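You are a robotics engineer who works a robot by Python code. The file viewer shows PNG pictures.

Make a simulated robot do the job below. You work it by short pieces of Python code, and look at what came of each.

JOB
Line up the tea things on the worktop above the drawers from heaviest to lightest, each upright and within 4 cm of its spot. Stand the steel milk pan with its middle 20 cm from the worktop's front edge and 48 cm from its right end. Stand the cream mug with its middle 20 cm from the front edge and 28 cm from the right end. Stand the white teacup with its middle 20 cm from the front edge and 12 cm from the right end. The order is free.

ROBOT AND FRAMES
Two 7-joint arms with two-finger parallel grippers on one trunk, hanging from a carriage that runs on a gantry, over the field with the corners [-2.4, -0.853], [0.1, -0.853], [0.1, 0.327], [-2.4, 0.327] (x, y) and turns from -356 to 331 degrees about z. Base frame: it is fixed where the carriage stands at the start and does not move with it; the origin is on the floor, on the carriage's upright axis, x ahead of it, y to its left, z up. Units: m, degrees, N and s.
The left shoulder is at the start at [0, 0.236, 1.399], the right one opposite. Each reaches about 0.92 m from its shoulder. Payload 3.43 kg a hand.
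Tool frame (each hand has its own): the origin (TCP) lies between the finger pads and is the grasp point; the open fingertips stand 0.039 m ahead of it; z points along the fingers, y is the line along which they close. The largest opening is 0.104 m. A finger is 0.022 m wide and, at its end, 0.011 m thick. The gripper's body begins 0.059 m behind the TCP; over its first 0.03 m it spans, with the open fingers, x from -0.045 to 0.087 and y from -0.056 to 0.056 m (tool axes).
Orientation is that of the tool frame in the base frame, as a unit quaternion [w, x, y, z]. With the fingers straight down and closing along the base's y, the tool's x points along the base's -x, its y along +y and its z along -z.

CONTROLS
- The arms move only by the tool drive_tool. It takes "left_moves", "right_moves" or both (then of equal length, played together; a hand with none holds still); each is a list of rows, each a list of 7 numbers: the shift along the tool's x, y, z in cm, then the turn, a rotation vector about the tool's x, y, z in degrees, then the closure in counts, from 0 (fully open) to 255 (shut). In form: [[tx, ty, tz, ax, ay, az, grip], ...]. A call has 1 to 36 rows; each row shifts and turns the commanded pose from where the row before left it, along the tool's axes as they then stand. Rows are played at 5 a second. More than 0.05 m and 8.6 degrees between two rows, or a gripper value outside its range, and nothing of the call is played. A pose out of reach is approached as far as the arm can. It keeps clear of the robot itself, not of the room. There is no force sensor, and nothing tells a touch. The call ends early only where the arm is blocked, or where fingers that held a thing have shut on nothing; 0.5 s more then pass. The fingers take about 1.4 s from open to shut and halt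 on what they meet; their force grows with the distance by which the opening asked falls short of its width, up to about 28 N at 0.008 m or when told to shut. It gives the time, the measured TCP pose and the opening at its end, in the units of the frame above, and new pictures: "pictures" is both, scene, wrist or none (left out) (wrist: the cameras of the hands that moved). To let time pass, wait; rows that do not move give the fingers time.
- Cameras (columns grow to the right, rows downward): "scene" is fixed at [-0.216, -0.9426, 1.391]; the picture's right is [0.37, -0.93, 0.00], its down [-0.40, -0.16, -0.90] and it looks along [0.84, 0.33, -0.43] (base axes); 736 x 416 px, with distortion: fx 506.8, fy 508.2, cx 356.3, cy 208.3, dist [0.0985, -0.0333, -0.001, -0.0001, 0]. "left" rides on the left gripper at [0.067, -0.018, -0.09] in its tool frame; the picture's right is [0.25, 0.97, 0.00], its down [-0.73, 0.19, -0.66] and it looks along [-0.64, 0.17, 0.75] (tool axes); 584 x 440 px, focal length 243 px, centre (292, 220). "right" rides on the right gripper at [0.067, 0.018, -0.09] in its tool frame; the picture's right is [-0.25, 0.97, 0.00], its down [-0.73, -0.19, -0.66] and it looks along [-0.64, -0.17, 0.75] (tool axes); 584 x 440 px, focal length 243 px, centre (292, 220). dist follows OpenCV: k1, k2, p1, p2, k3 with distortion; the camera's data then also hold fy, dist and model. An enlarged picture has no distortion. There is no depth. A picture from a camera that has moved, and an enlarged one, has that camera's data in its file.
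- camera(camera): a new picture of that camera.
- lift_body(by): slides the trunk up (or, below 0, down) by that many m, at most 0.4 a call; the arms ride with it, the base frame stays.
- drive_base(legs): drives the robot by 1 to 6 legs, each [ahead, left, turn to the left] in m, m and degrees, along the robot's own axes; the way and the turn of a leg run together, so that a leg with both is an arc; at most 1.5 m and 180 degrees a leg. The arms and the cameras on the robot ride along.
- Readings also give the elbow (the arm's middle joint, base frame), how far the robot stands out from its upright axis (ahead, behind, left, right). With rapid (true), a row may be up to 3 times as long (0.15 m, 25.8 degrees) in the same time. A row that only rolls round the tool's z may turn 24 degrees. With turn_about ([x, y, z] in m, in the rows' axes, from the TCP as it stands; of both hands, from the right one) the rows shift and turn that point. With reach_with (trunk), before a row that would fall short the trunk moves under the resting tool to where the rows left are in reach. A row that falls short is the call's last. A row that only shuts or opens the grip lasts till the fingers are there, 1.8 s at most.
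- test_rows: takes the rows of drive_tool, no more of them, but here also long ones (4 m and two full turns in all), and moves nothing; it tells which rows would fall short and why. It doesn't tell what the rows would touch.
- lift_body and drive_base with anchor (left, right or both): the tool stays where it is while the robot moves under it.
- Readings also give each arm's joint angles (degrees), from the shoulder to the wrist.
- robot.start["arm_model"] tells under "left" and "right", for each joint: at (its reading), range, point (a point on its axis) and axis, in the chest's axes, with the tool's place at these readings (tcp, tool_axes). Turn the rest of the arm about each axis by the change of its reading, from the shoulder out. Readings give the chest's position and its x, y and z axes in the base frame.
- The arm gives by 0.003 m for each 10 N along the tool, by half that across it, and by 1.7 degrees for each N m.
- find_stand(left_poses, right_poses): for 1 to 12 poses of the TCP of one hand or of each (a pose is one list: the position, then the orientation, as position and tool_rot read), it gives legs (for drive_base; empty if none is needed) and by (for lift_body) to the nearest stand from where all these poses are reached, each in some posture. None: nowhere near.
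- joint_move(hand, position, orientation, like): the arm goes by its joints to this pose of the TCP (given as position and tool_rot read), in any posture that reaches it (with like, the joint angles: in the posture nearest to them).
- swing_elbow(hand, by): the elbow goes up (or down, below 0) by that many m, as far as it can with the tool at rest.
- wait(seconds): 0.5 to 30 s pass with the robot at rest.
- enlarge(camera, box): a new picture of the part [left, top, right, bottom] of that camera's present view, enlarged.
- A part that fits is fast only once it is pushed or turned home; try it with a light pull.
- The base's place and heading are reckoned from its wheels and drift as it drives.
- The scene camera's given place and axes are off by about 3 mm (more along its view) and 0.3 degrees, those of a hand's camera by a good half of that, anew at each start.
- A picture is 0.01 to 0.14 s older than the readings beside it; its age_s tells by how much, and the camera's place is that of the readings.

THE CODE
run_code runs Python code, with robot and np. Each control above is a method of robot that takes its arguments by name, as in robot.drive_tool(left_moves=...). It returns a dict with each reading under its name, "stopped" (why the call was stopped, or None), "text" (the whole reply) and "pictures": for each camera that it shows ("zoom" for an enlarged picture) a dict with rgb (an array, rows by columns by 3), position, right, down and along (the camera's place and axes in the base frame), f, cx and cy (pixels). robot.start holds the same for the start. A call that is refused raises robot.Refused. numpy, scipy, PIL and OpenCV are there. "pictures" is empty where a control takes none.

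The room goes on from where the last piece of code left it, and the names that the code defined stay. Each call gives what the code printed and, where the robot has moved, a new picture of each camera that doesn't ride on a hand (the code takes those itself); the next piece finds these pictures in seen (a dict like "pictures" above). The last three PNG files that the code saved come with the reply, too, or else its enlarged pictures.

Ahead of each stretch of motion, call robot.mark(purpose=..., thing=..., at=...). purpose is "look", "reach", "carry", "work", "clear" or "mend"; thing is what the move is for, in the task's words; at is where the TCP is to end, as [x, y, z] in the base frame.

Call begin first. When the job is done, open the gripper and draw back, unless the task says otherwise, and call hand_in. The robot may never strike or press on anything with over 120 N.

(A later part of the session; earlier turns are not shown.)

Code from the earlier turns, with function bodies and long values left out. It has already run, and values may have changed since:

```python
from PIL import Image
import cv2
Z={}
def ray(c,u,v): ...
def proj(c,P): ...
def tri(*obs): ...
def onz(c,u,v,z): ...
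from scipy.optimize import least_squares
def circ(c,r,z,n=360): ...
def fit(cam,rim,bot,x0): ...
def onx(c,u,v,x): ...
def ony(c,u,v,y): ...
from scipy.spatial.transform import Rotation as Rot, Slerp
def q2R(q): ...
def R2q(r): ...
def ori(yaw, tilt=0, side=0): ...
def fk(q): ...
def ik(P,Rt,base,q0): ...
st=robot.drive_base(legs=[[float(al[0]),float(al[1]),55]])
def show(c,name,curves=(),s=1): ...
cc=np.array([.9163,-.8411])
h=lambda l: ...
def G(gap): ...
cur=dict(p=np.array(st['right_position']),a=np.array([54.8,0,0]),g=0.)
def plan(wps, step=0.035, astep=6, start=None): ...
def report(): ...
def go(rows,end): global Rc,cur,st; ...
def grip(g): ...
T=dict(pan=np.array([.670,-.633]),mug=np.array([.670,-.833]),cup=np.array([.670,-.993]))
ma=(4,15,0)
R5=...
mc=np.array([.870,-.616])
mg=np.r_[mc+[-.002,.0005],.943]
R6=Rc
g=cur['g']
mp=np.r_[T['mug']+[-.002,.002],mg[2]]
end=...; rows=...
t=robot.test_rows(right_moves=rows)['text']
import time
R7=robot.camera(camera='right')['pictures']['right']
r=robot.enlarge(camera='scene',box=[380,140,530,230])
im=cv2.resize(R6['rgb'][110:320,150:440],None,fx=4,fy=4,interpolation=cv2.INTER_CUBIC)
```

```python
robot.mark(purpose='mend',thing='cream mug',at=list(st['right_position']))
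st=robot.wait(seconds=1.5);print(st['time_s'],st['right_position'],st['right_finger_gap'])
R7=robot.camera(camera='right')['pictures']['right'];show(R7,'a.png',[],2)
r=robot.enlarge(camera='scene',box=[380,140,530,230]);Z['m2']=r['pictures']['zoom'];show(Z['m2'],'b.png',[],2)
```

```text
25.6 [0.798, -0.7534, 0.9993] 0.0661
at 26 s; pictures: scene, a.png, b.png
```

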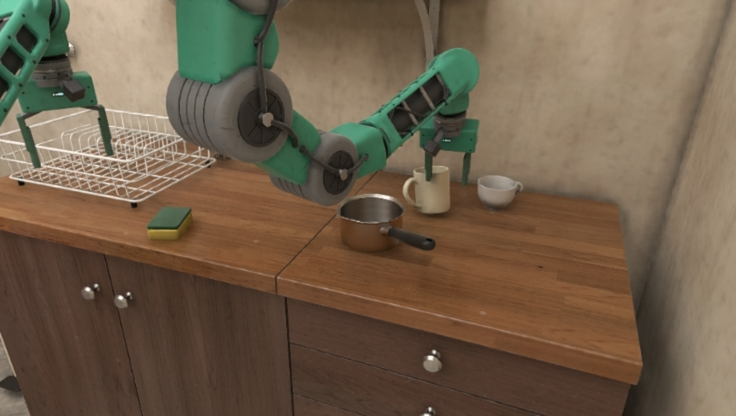

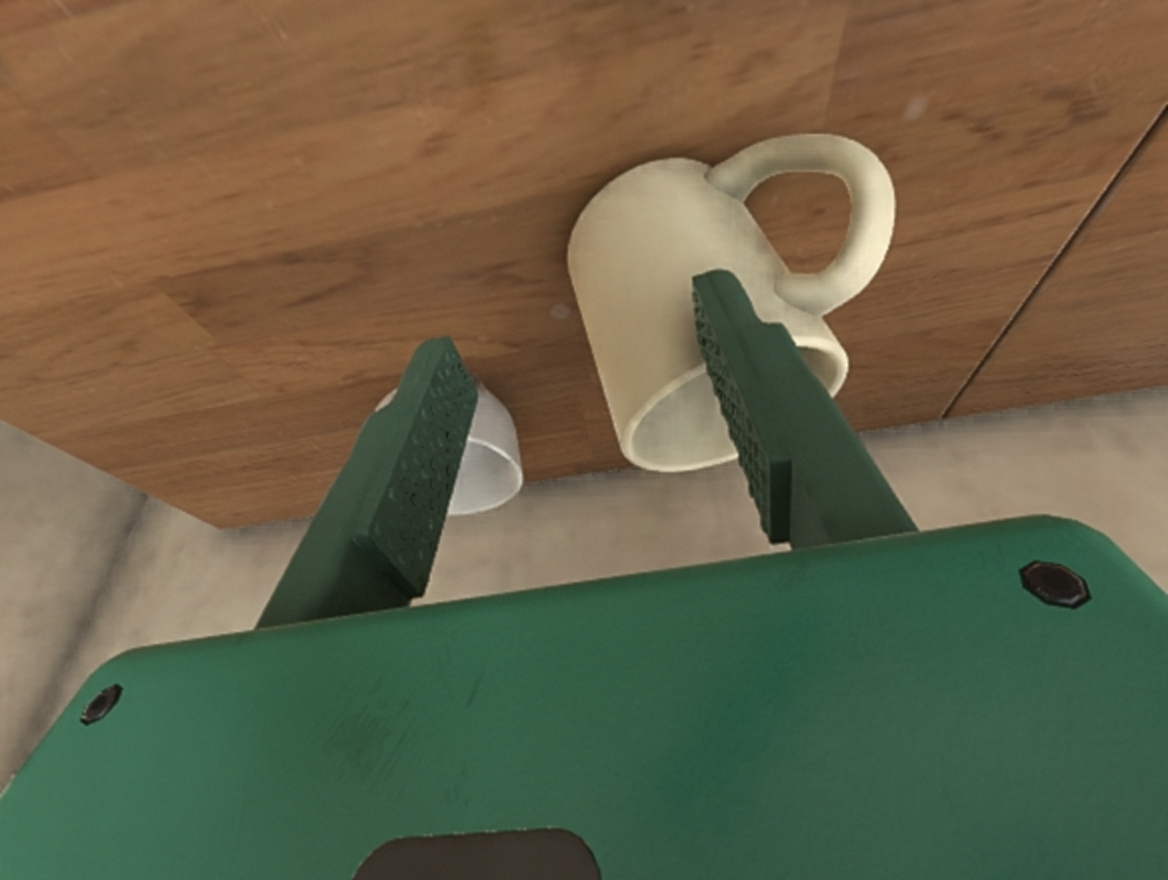

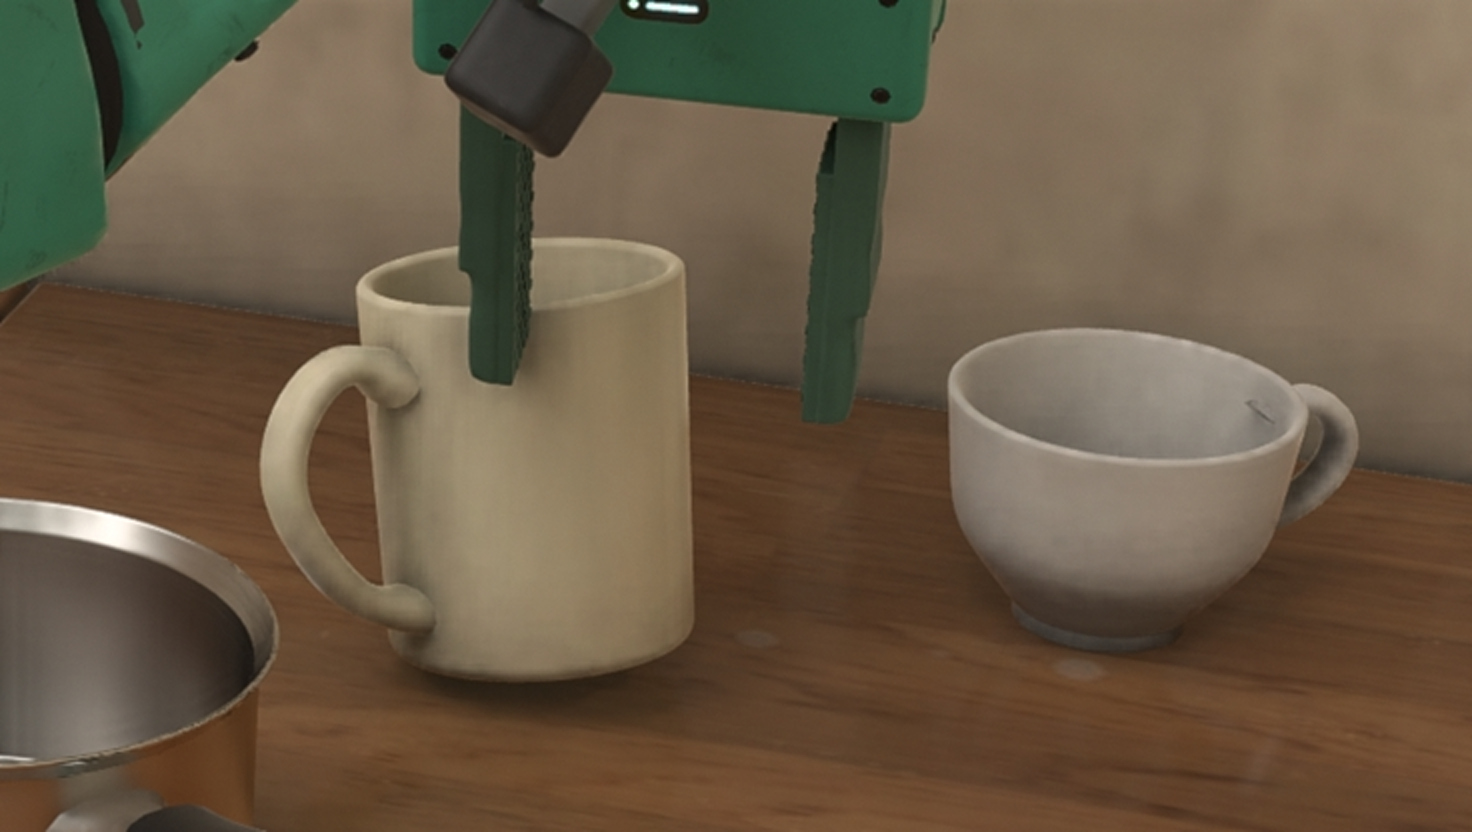

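```python
Z['Rm2']=robot.enlarge(camera='right',box=[260,55,470,250])['pictures']['zoom']
def mugcurves(p,n=720):
    Rm=Rot.from_rotvec([p[3],p[4],0])
    return Rm.apply(circ([0,0],.0402,.091,n))+p[:3],Rm.apply(circ([0,0],.0375,.003,n))+p[:3]
rimR=h([(621,440),(635,408),(665,383),(700,363),(800,336),(835,339),(849,365),(836,397),(735,461),(680,472),(640,467)])
botR=h([(569,250),(585,207),(620,177),(670,158),(705,162)])
rimS=h([(356,288),(390,260),(450,244),(580,237),(660,245),(686,266),(640,295),(560,314),(450,319),(380,310)])
botS=h([(394,655),(440,676),(520,683),(600,675),(660,657),(692,628)])
def dmin(c,P,pts): 
    uv=proj(c,P);return [np.min(np.linalg.norm(uv-q,axis=1)) for q in pts]
def f(p):
    a,b=mugcurves(p,3000);o=np.array([-.006,p[5],p[6]])
    return np.r_[dmin(R7,a,rimR),dmin(R7,b,botR),.5*np.array(dmin(Z['m2'],a+o,rimS)+dmin(Z['m2'],b+o,botS))]
s=least_squares(f,[.86,-.71,.88,-.15,.15,.007,0],x_scale=[.01,.01,.01,.1,.1,.01,.01],diff_step=1e-3);pm=s.x
print(pm.round(4),np.abs(s.fun).mean());ax=Rot.from_rotvec([pm[3],pm[4],0]).apply([0,0,1]);print('axis',ax,np.degrees(np.arccos(ax[2])),np.degrees(np.arctan2(ax[1],ax[0])))
a,b=mugcurves(pm,80);print('low',b[b[:,2].argmin()],'rim z',a[:,2].min(),a[:,2].max())
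Rt=q2R(st['right_tool_rot']);P0=np.array(st['right_position']);FP=[]
for x in (-.011,.011):
  for y in (.033,.044):
    for z in (.039,.02):
        P=P0+Rt.apply([x,y,z]);FP.append(P);d=P-pm[:3];print((x,y,z),P.round(3),'h',round(d@ax,3),'r',round(np.linalg.norm(d-(d@ax)*ax),4))
show(Z['Rm2'],'a.png',[a,b,np.array(FP)],2);o=np.array([-.006,pm[5],pm[6]]);show(Z['m2'],'b.png',[a+o,b+o,np.array(FP)+o],2)
print('handle',tri((R7,865/2,160/2),(dict(Z['m2'],position=Z['m2']['position']-o),283/2,480/2)))
```

```text
[ 8.396e-01 -7.227e-01  8.814e-01 -1.491e-01  1.166e-01  7.200e-03
  1.000e-04] 1.0404011872789267
axis [0.1158766  0.14825277 0.98213733] 10.845746665259481 51.988279455642676
low [ 0.86353618 -0.69395821  0.8773078 ] rim z 0.9632281109054601 0.9783524276409202
(-0.011, 0.033, 0.039) [ 0.817 -0.719  0.965] h 0.08 r 0.0336
(-0.011, 0.033, 0.02) [ 0.812 -0.719  0.983] h 0.097 r 0.0412
(-0.011, 0.044, 0.039) [ 0.816 -0.708  0.965] h 0.081 r 0.0334
(-0.011, 0.044, 0.02) [ 0.811 -0.708  0.983] h 0.099 r 0.0403
(0.011, 0.033, 0.039) [ 0.795 -0.72   0.959] h 0.071 r 0.0536
(0.011, 0.033, 0.02) [ 0.79  -0.721  0.977] h 0.089 r 0.0611
(0.011, 0.044, 0.039) [ 0.795 -0.709  0.959] h 0.073 r 0.0537
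(0.011, 0.044, 0.02) [ 0.79  -0.71   0.977] h 0.09 r 0.0607
handle (array([ 0.79  , -0.6689,  0.9357]), [0.0003, 0.0003])
at 26 s; pictures: a.png, b.png
```

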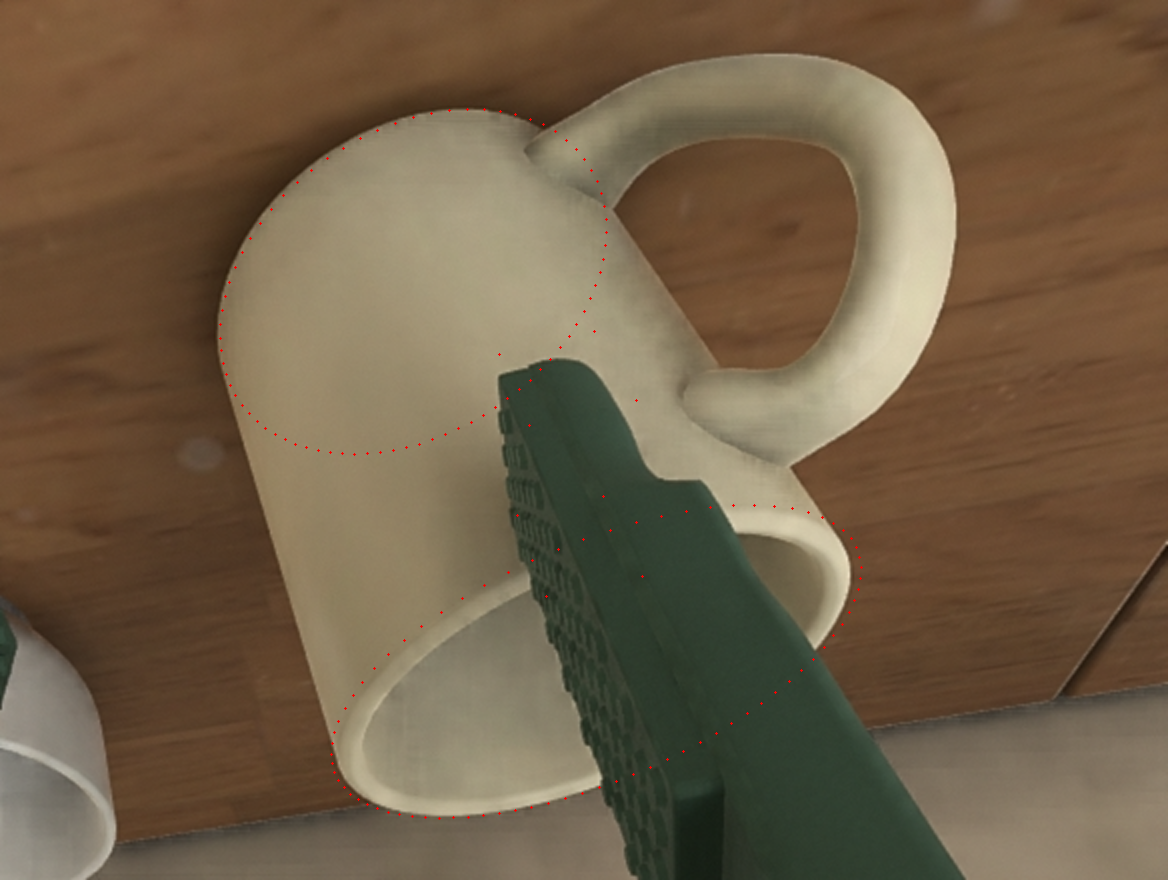

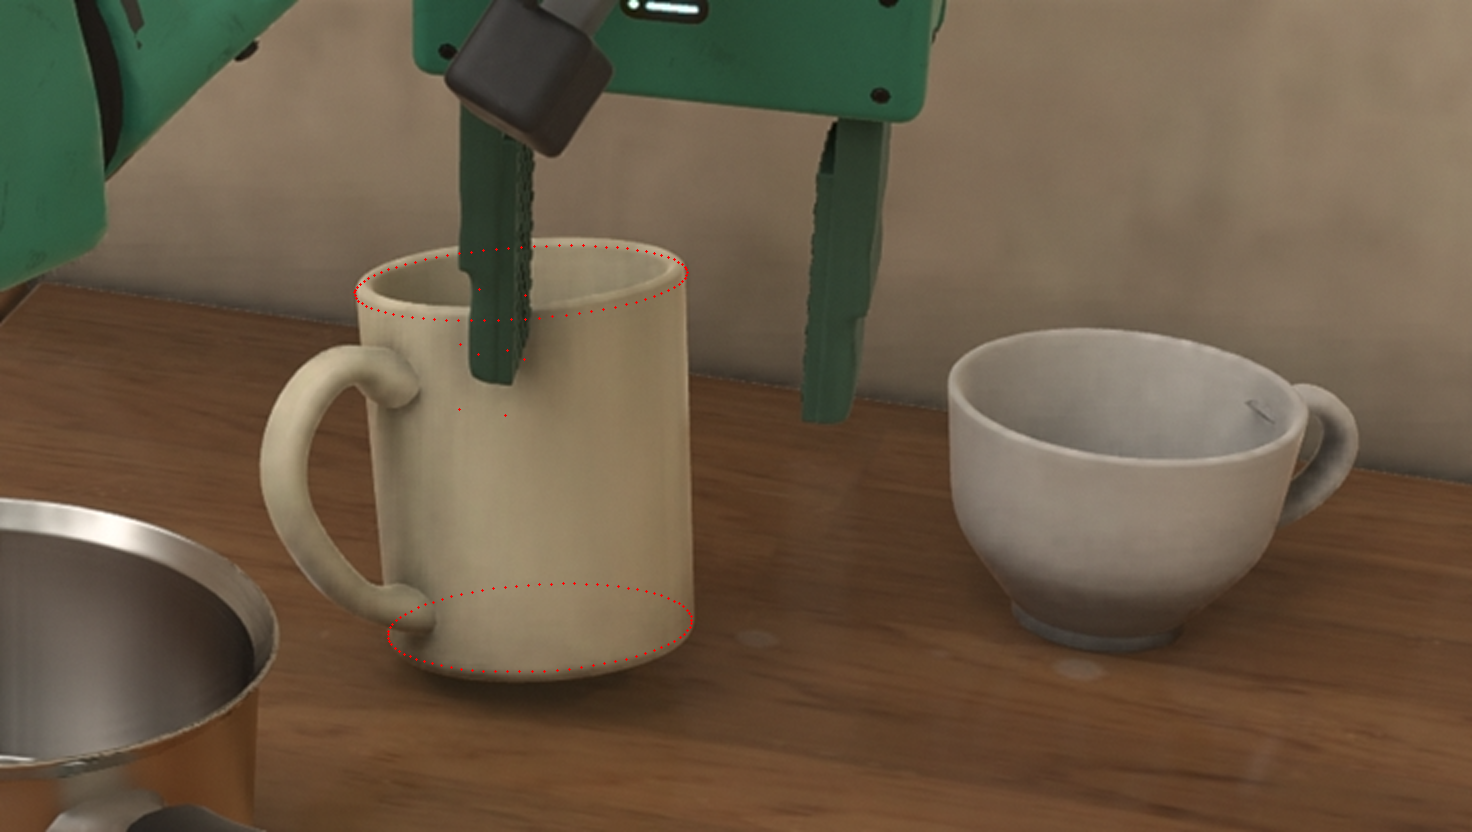

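```python
def sync():
    global cur
    Rt=q2R(st['right_tool_rot'])
    a=least_squares(lambda a:(ori(*a)*Rt.inv()).as_rotvec(degrees=True),cur['a']).x
    cur=dict(p=np.array(st['right_position']),a=a,g=cur['g'])
sync();print(cur)
bk=cur['p']+[-.026,-.010,-.003]
rows,end,Y=plan([(bk,cur['a'],cur['g'])],step=.005)
robot.mark(purpose='mend',thing='cream mug',at=bk.tolist())
go(rows,end);R8=robot.camera(camera='right')['pictures']['right'];show(R8,'a.png',[],2)
r=robot.enlarge(camera='scene',box=[380,140,530,230]);Z['m3']=r['pictures']['zoom'];show(Z['m3'],'b.png',[],2)
```

```text
{'p': array([ 0.798 , -0.7534,  0.9993]), 'a': array([ 3.72551973, 15.06704161,  0.20093332]), 'g': np.float64(93.1730769230769)}
stopped None t 28.2 pos [0.7719, -0.7634, 0.9938] err [-0.0001  0.     -0.0025] rot err [ 0.  -0.1 -0. ] gap 0.0661 [75.2, -12.9, 47.0, 72.2, 149.1, 113.2, 119.8] [0.0947, -0.4719, 1.4005]
at 28 s; pictures: scene, a.png, b.png
```

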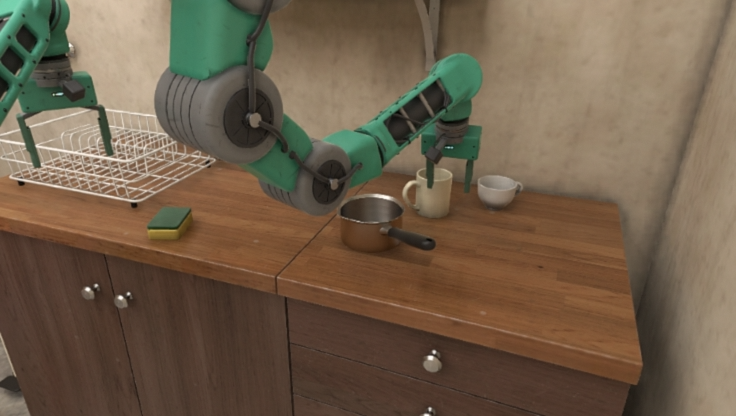

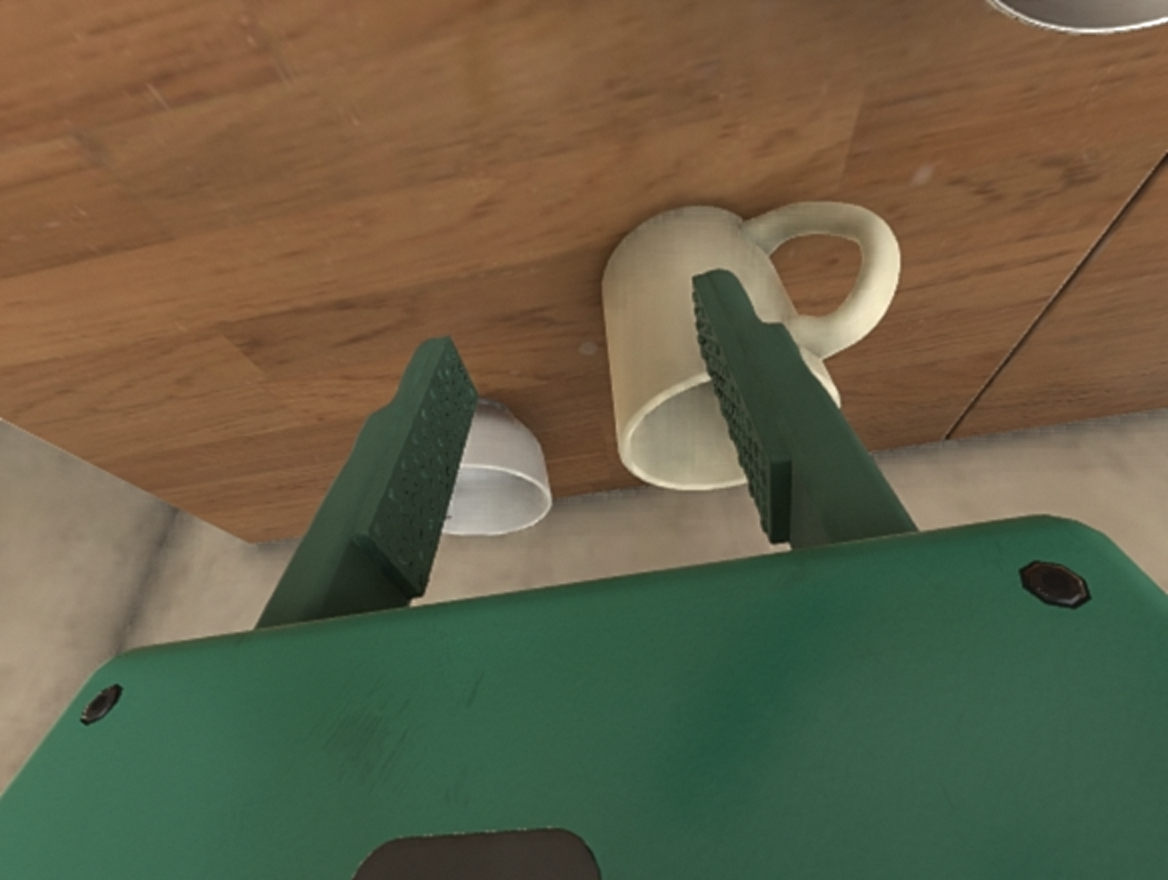

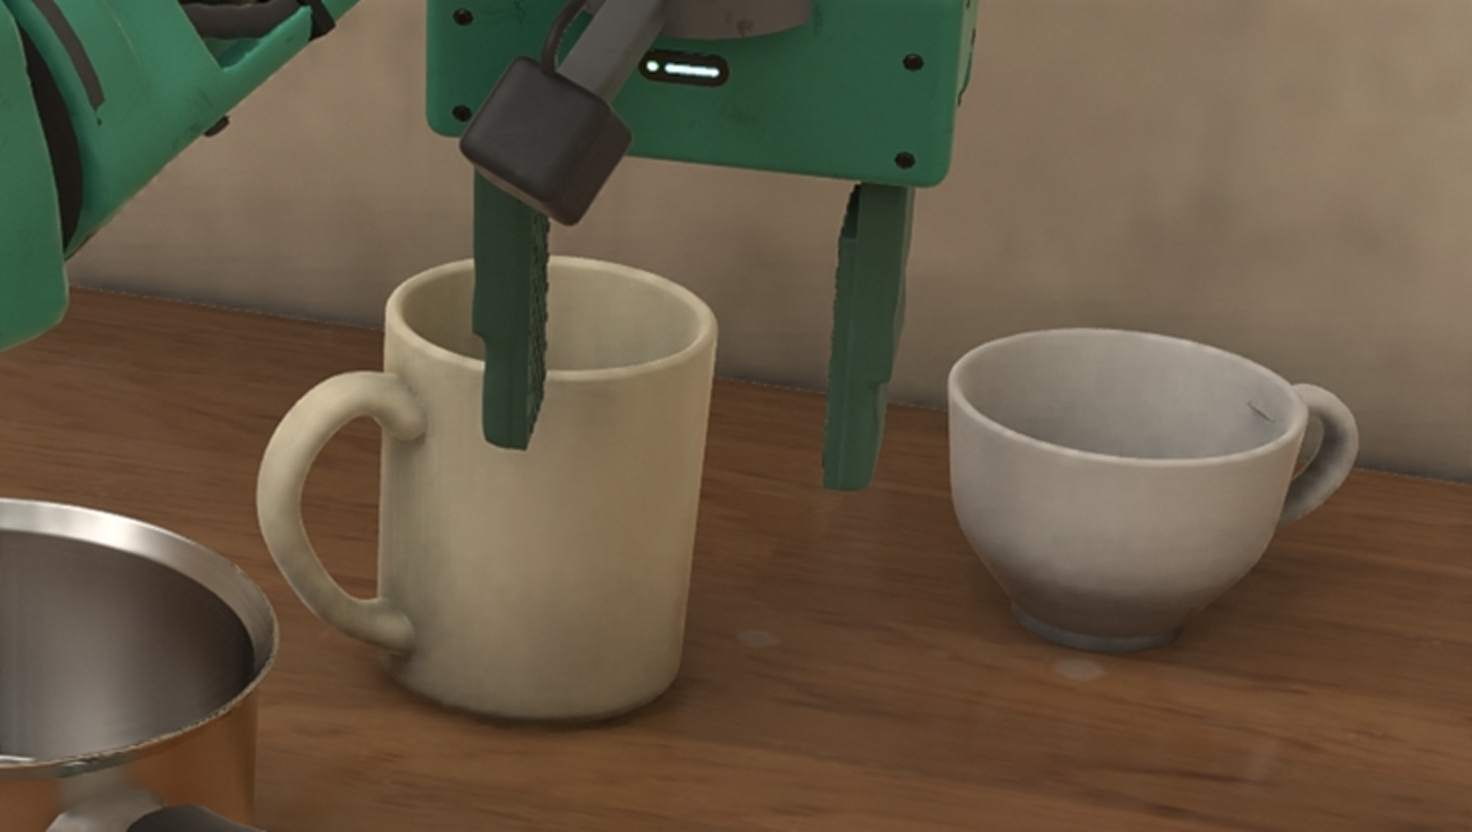

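```python
rim8=h([(618,445),(630,418),(665,390),(705,373),(745,485),(695,491),(655,485),(628,469)])
print(fit(R8,rim8,h([(605,272),(622,240),(655,215),(700,206),(735,214)]),[.84,-.72,.04,.09,.038]))
print(least_squares(lambda p:[np.linalg.norm(onz(R8,u,v,.965)[:2]-p[:2])-p[2] for u,v in rim8+h([(839,400)])],[.84,-.72,.04]).x)
print(fit(Z['m3'],h([(385,305),(410,275),(470,257),(580,257),(670,280),(718,330),(690,363),(600,382),(470,369),(410,343)]),h([(395,680),(450,708),(540,722),(620,714),(670,687)]),[.84,-.72,.04,.09,.038]))
print('handle',onz(R8,875/2,235/2,.932),onz(R8,820/2,340/2,.95))
cupobs=[(R8,p) for p in h([(462,464),(500,466),(535,479),(552,500),(540,521),(505,533),(460,535)])]+[(R5,p) for p in h([(99,474),(115,458),(150,452),(210,459),(260,475),(225,530),(170,522),(120,501)])]+[(R6,p) for p in h([(5,532),(70,542),(130,560),(160,585),(140,601),(80,605),(10,599)])]
s=least_squares(lambda p:[np.linalg.norm(onz(c,u,v,p[3])[:2]-p[:2])-p[2] for c,(u,v) in cupobs],[.92,-.85,.044,.934]);print('cup',s.x,s.fun.round(4))
```

```text
(array([ 0.8382, -0.7208,  0.04  ,  0.0914,  0.0369]), array([ 0.0002,  0.0003,  0.0001, -0.0001,  0.0008, -0.    , -0.0007,
       -0.0006,  0.0003,  0.0003,  0.0003, -0.0005, -0.0003]))
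[ 0.83731603 -0.72118373  0.0395437 ]
(array([ 0.84  , -0.7112,  0.0412,  0.0918,  0.0377]), array([-0.0009,  0.0003,  0.0011,  0.0004, -0.0007, -0.0011,  0.0005,
        0.0011,  0.0003, -0.0009, -0.0001, -0.    , -0.0001,  0.0002,
        0.    ]))
handle [ 0.78691601 -0.67135999  0.932     ] [ 0.80983852 -0.68884517  0.95      ]
cup [ 0.92341434 -0.85344532  0.0451818   0.92966116] [ 0.0011  0.0022  0.0016  0.001   0.0002 -0.0023 -0.0027 -0.0006 -0.0008
 -0.0007 -0.0017 -0.0015  0.0019  0.0033  0.001  -0.0022  0.0003  0.0011
 -0.0001  0.0012  0.0001 -0.0025]
at 28 s; pictures: none, as the robot has not moved
```

```python
mc=np.array([.8385,-.721]);ma=(0,5,1)
mg=np.r_[mc+[-.001,-.0372],.952]
rows,end,Y=plan([([.778,-.762,1.018],(3,12,.3),G(.05)),([.812,-.76,1.028],(1,7,.8),G(.038)),(mg+[-.003,0,.055],ma,G(.038)),(mg,ma,G(.032))],step=.02)
rows+=[grip(255),grip(255)];end['g']=255
t=robot.test_rows(right_moves=rows)['text'];print(t)
if t.startswith('every'):
    robot.mark(purpose='mend',thing='cream mug',at=mg.tolist())
    go(rows,end);R9=Rc
    show(Rc,'a.png',[circ(mc,.04,.9648,60),circ(mc,.038,.873,60)],2)
    r=robot.enlarge(camera='scene',box=[380,140,530,230]);Z['m4']=r['pictures']['zoom'];show(Z['m4'],'b.png',[],2)
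```

```text
every row is in reach
stopped None t 31.8 pos [0.8353, -0.7575, 0.9496] err [-0.0022  0.0007 -0.0024] rot err [0.3 0.2 0.2] gap 0.0068 [71.0, 11.1, 35.5, 49.7, 145.8, 112.2, 127.2] [0.0947, -0.4718, 1.4005]
at 32 s; pictures: scene, a.png, b.png
```

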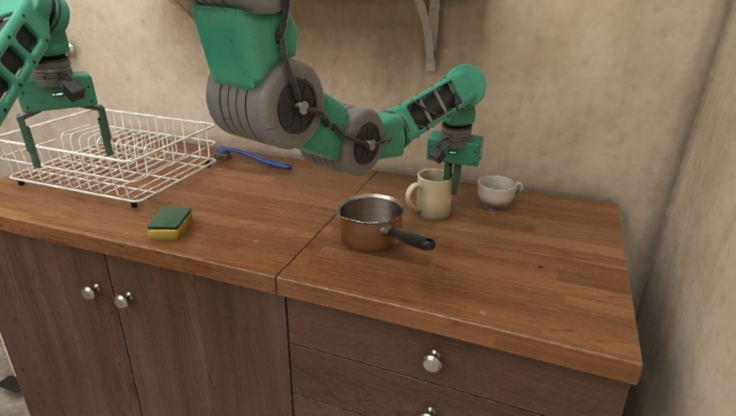

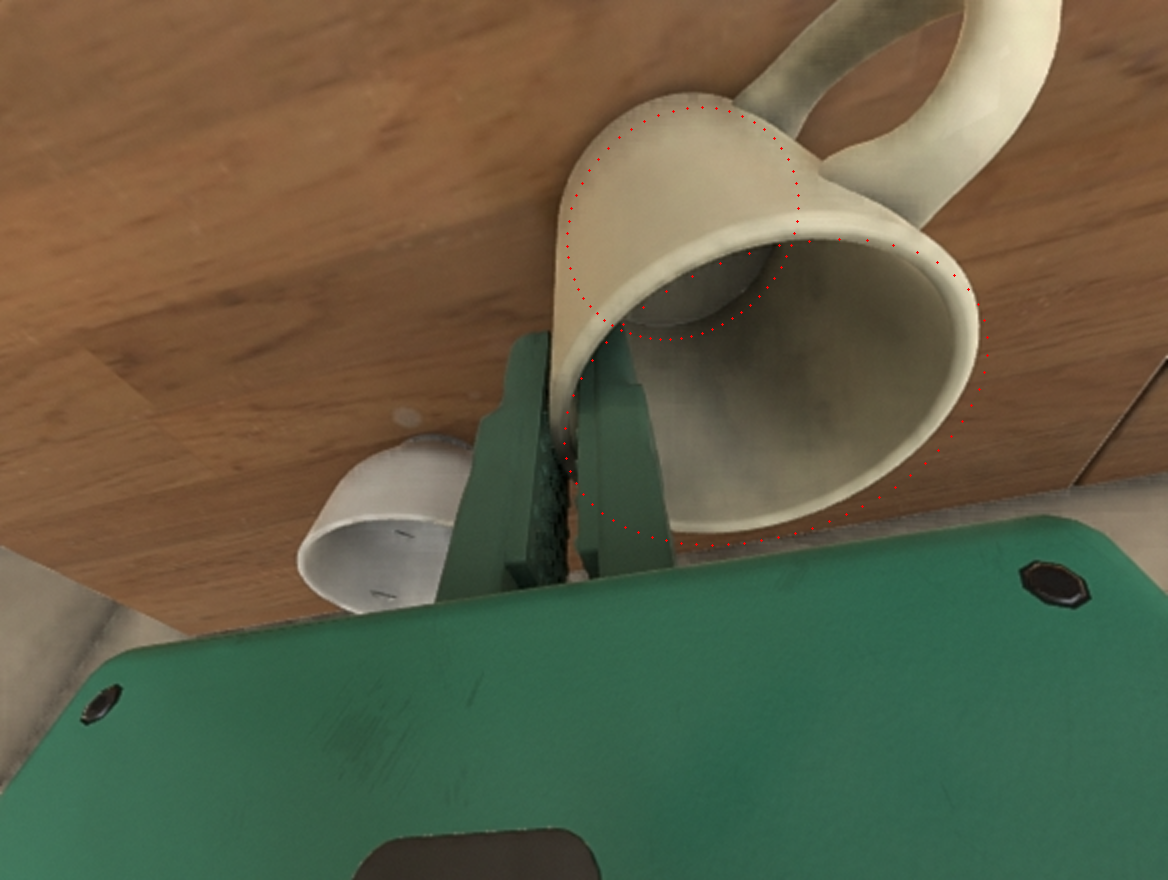

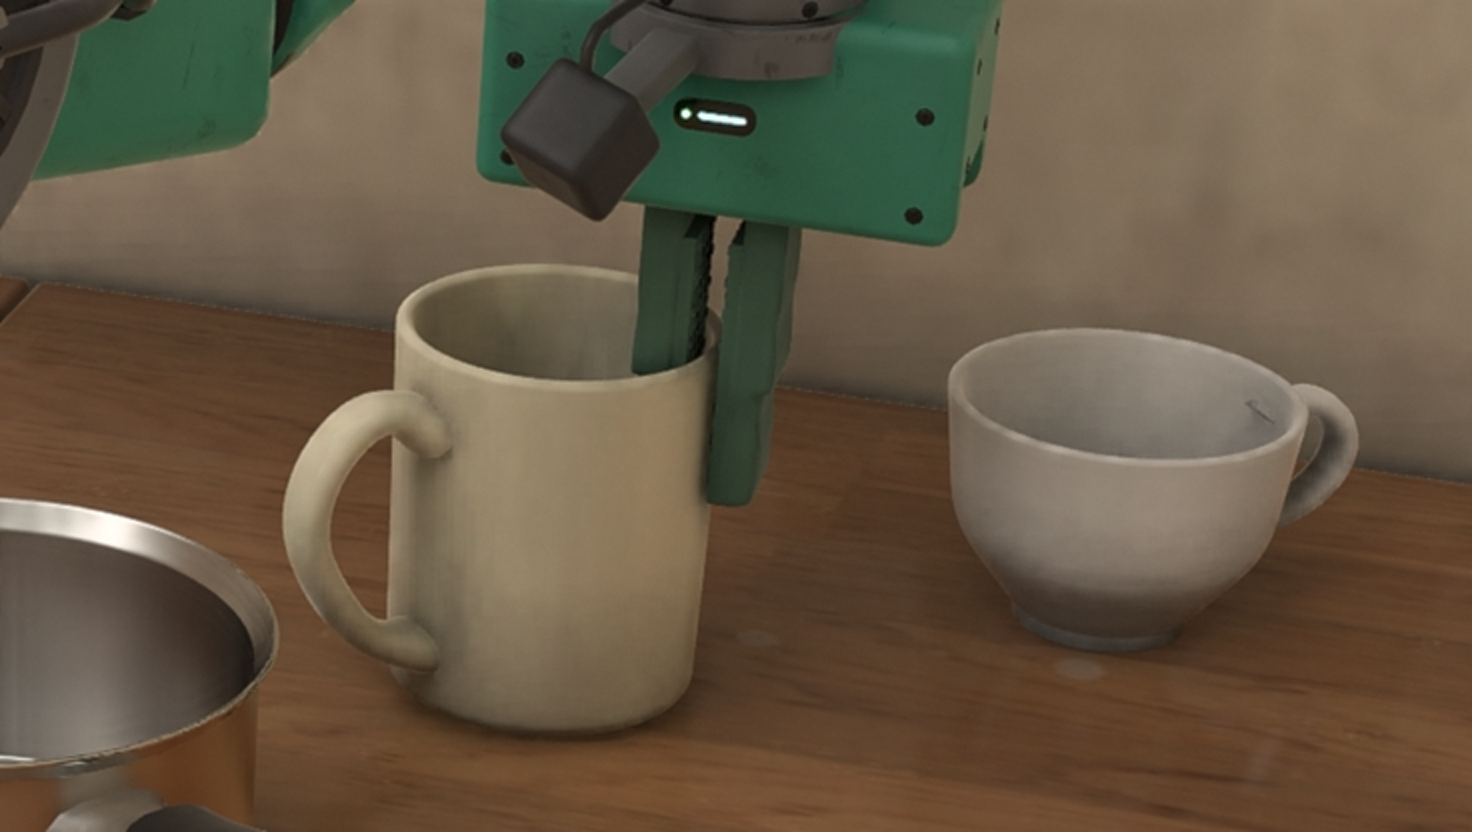

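```python
mp=np.r_[T['mug']+[.003,-.0345],mg[2]]
rows,end,Y=plan([(mg+[-.003,-.008,.02],ma,255)],step=.01)
robot.mark(purpose='carry',thing='cream mug',at=mp.tolist())
go(rows,end)
Image.fromarray(np.hstack([R9['rgb'],Rc['rgb']])).save('a.png')
r=robot.enlarge(camera='scene',box=[380,140,530,230]);show(r['pictures']['zoom'],'b.png',[],1)
```

```text
stopped None t 33.2 pos [0.8328, -0.7659, 0.9694] err [-0.0017  0.0003 -0.0026] rot err [-0.1 -0.   0.2] gap 0.0068 [71.8, 10.3, 37.8, 50.8, 143.8, 115.9, 124.5] [0.0946, -0.4718, 1.4005]
at 33 s; pictures: scene, a.png, b.png
```

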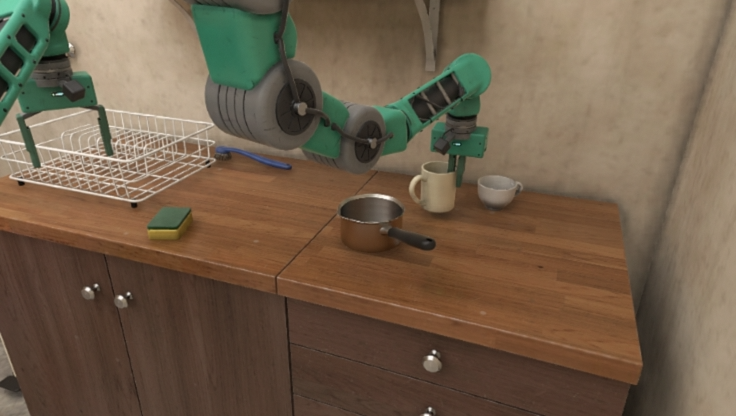

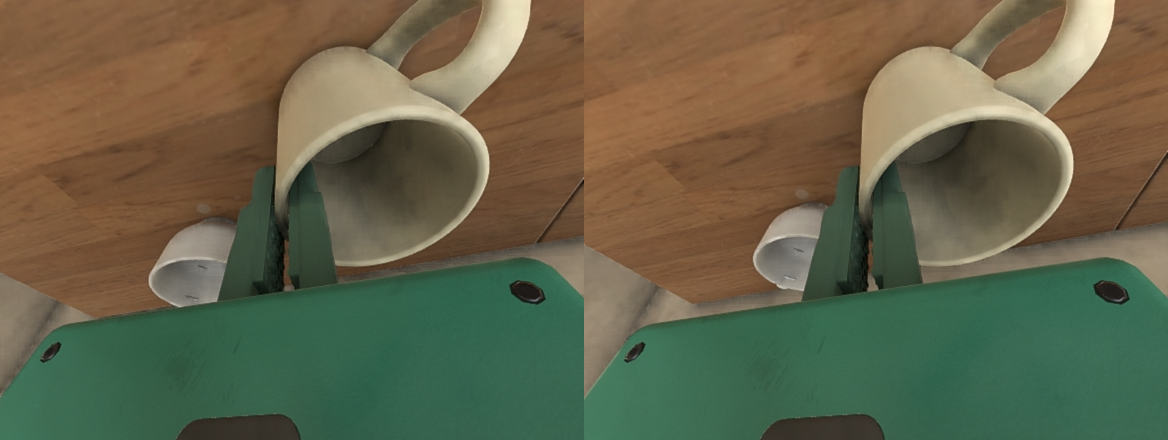

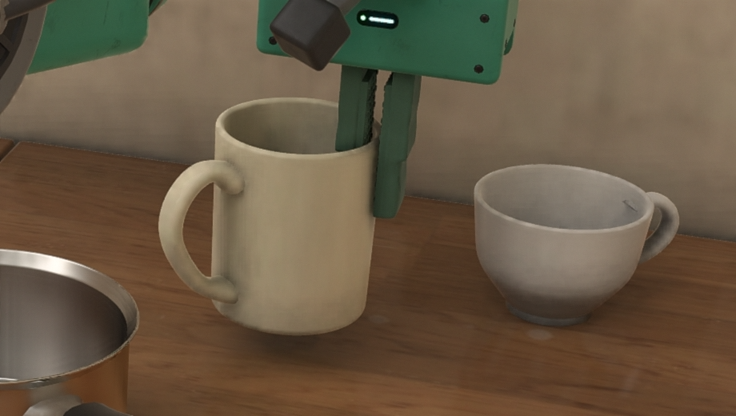

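```python
rows,end,Y=plan([([.778,-.832,mg[2]+.024],ma,255),(mp+[.018,.003,.02],ma,255),(mp+[0,0,.007],ma,255),(mp+[0,0,-.0005],ma,255)],step=.017)
t=robot.test_rows(right_moves=rows)['text'];print(t)
if t.startswith('every'):
    robot.mark(purpose='carry',thing='cream mug',at=mp.tolist())
    go(rows,end)
    Image.fromarray(np.hstack([R9['rgb'],Rc['rgb']])).save('a.png')
    z=robot.enlarge(camera='scene',box=[390,170,590,300])['pictures']['zoom'];show(z,'b.png',[circ([.662,-.828],.038,.873,60)],2)
```

```text
every row is in reach
stopped None t 36.5 pos [0.6728, -0.8688, 0.9493] err [-0.0002 -0.0013 -0.0022] rot err [0.  0.1 0.2] gap 0.0068 [90.5, -15.4, 47.5, 68.6, 142.7, 120.3, 103.6] [0.0951, -0.471, 1.4042]
at 37 s; pictures: scene, a.png, b.png
```

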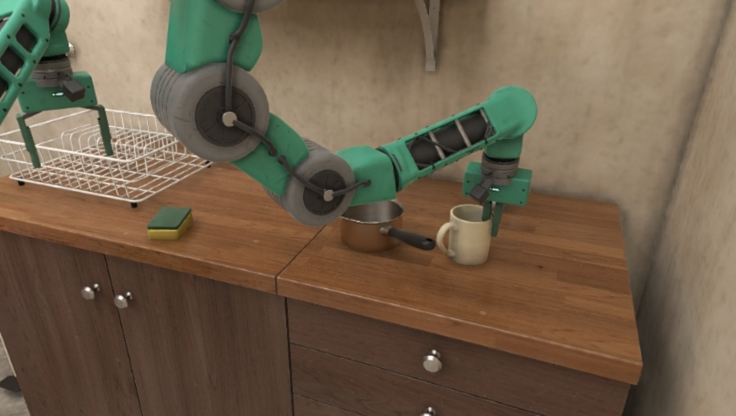

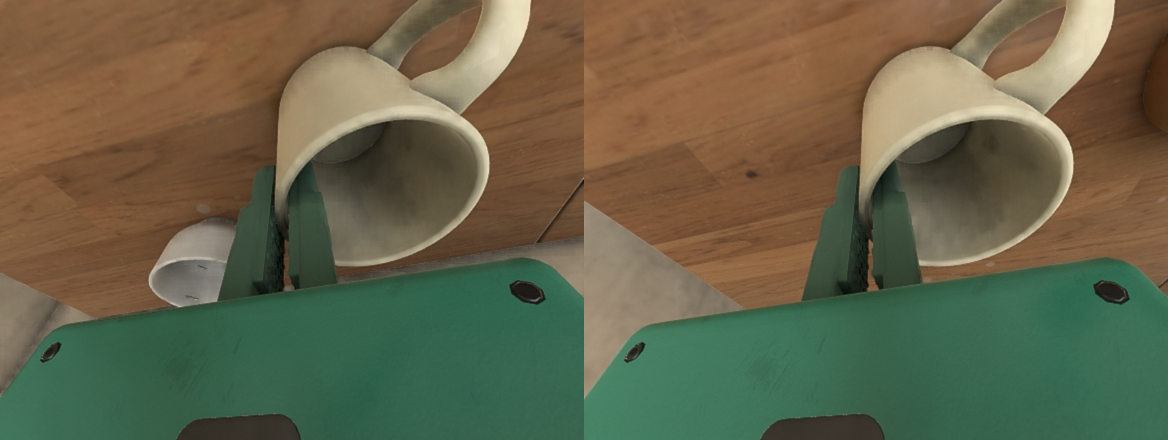

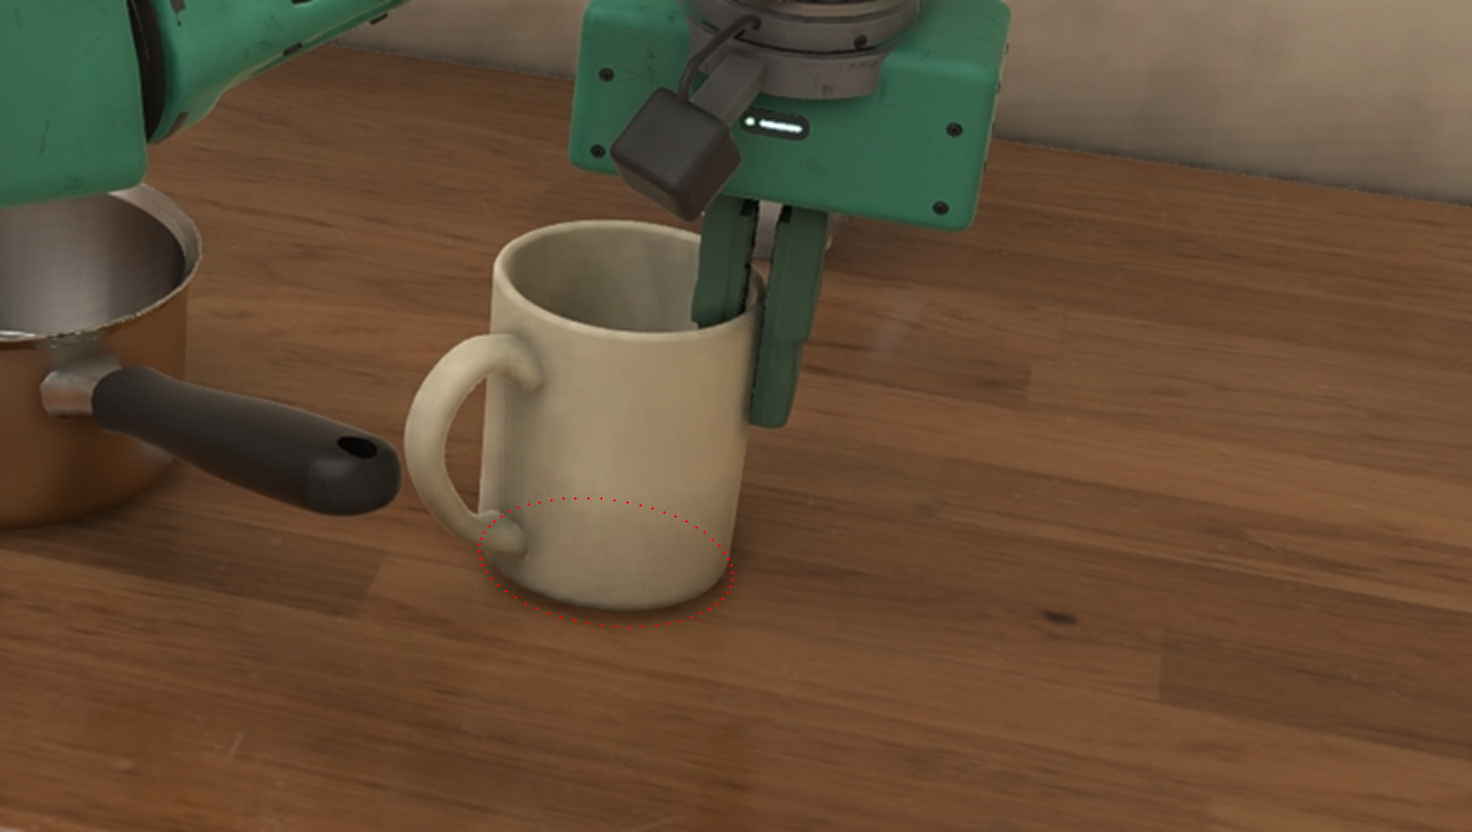

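```python
def sil(c,u,v,ctr):
    p,d=ray(c,u,v);t=((ctr-p[:2])@d[:2])/(d[:2]@d[:2]);X=p+t*d;return round(float(np.linalg.norm(X[:2]-ctr)),4),round(float(X[2]-.873),4)
print([sil(Z['cup'],u,v,cc) for u,v in [(216,150),(217,200),(220,240),(235,275),(265,312)]])
print([sil(Z['cup'],u,v,cc) for u,v in [(486,175),(474,222),(460,262),(432,298),(392,330)]])
c2=np.array([.920,-.850]);ca=(-10,13,-7)
def cupgrasp(c2,zr=.933):
    u=np.array([np.cos(np.radians(ca[0]+90)),np.sin(np.radians(ca[0]+90))])
    return np.r_[c2+.0405*u,zr-.012]-ori(*ca).apply([0,0,.025])
cg=cupgrasp(c2);cpre=cg-ori(*ca).apply([0,0,.05]);print(cg,cpre)
s0=dict(cur,g=G(.034))
rows,end,Y=plan([(mp+[-.002,-.001,.06],ma,G(.034)),([.715,-.86,1.034],(-2,7,0),G(.034)),([.85,-.822,1.022],(-8,12,-5),G(.034)),(cpre,ca,G(.034))],step=.028,start=s0)
rows2,e2,_=plan([(cg,ca,G(.034))],step=.02,start=end)
rows3,_,_=plan([(cg+[0,-.005,.02],ca,G(.034)),([.8,-.93,cg[2]+.025],ca,G(.034)),(cupgrasp(T['cup']),ca,G(.034))],step=.04,start=e2)
t=robot.test_rows(right_moves=rows+rows2+rows3)['text'];print(t)
if t.startswith('every'):
    robot.mark(purpose='clear',thing='cream mug',at=(mp+[0,0,.06]).tolist())
    go([grip(G(.034))],s0)
    robot.mark(purpose='reach',thing='white teacup',at=cg.tolist())
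    go(rows,end);R10=Rc
    show(Rc,'a.png',[circ(c2,.044,.933,60)],2)
```

```text
[(0.0431, 0.0595), (0.0409, 0.0414), (0.0385, 0.0268), (0.0322, 0.0144), (0.0209, 0.0017)]
[(0.0442, 0.061), (0.0426, 0.0439), (0.04, 0.0289), (0.0327, 0.0144), (0.0213, 0.0007)]
[ 0.92200991 -0.80621518  0.94517768] [ 0.91196424 -0.79841497  0.99353304]
every row is in reach
stopped None t 37.7 pos [0.6729, -0.8688, 0.9493] err [-0.0001 -0.0013 -0.0022] rot err [0.  0.1 0.2] gap 0.0341 [90.5, -15.5, 47.5, 68.7, 142.8, 120.2, 103.6] [0.0951, -0.471, 1.4042]
stopped None t 41.0 pos [0.9109, -0.7966, 0.9919] err [-0.0011  0.0018 -0.0016] rot err [ 0.1 -0.2  0.1] gap 0.0341 [69.9, 25.9, 26.7, 44.4, 143.6, 100.2, 143.1] [0.0951, -0.4709, 1.4042]
at 41 s; pictures: scene, a.png
```

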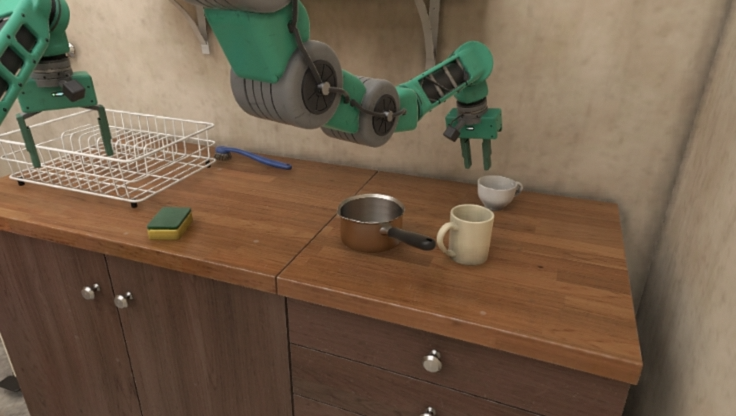

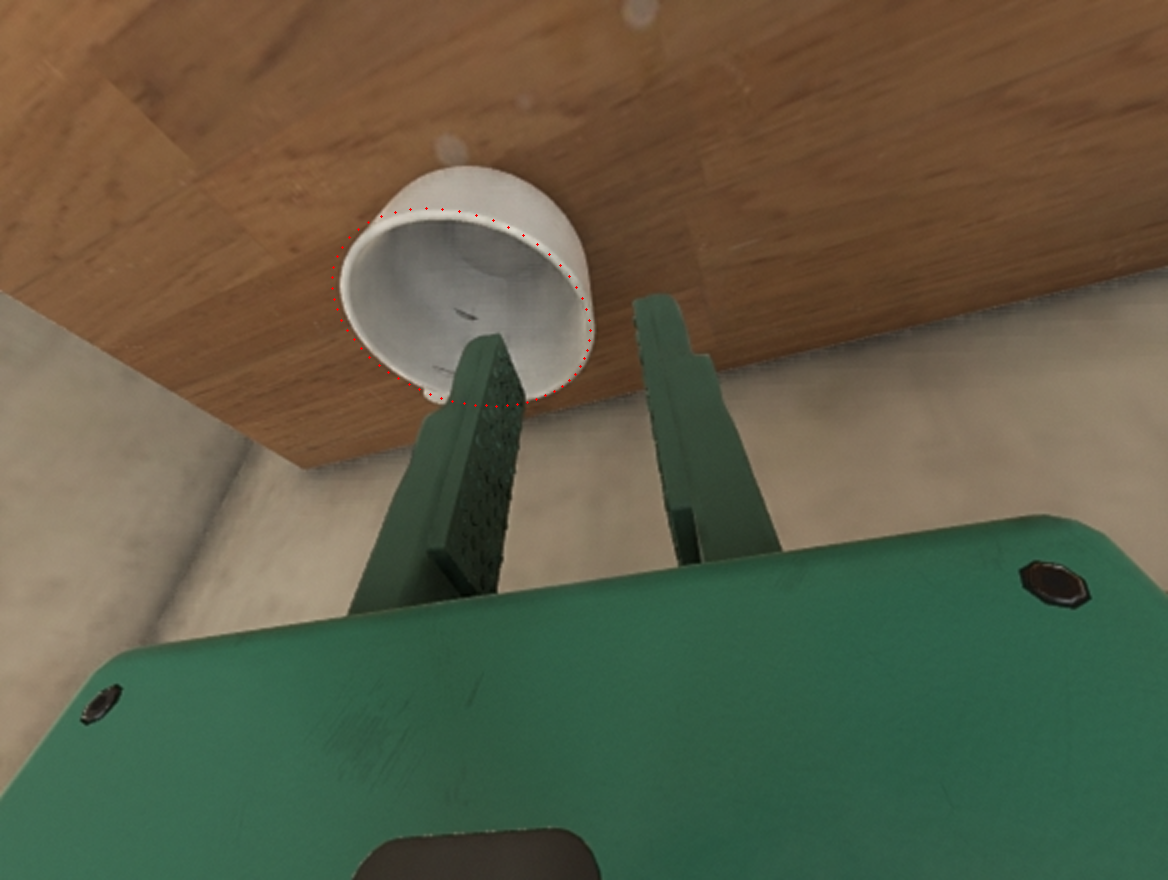

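```python
rim10=h([(340,285),(350,248),(385,218),(440,208),(500,220),(560,258),(590,305),(594,335),(578,375),(540,400),(420,386),(375,355),(348,318)])
obs=[(R10,p) for p in rim10]
s=least_squares(lambda p:[np.linalg.norm(onz(c,u,v,p[3])[:2]-p[:2])-p[2] for c,(u,v) in obs+cupobs],[.92,-.85,.044,.934]);print('all',s.x)
s=least_squares(lambda p:[np.linalg.norm(onz(c,u,v,.933)[:2]-p[:2])-p[2] for c,(u,v) in obs],[.92,-.85,.044]);print(s.x,s.fun.round(4))
c2=s.x[:2]+[-.001,0]
cg=cupgrasp(c2)+[.001,-.001,.001];print(cg)
rows,end,Y=plan([(cg,ca,G(.026))],step=.018)
rows+=[grip(255),grip(255)];end['g']=255
robot.mark(purpose='reach',thing='white teacup',at=cg.tolist())
go(rows,end);R11=Rc
show(Rc,'a.png',[circ(c2,.043,.933,60)],2)
z=robot.enlarge(camera='scene',box=[450,150,540,220])['pictures']['zoom'];show(z,'b.png',[circ(cc,.044,.9344,60)],1)
```

```text
all [ 0.92223442 -0.85067341  0.0445418   0.93060546]
[ 0.92073989 -0.84774393  0.04362996] [-0.0001 -0.0001  0.0002  0.0002  0.0002  0.     -0.0003 -0.0004 -0.0001
  0.0007 -0.0002 -0.0001 -0.    ]
[ 0.9227498  -0.80495911  0.94617768]
stopped None t 43.5 pos [0.9226, -0.8043, 0.9443] err [-0.0001  0.0007 -0.0019] rot err [ 0.1 -0.2  0.2] gap 0.0048 [70.2, 32.7, 18.6, 37.8, 147.8, 89.9, 147.9] [0.0952, -0.471, 1.4042]
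at 44 s; pictures: scene, a.png, b.png
```

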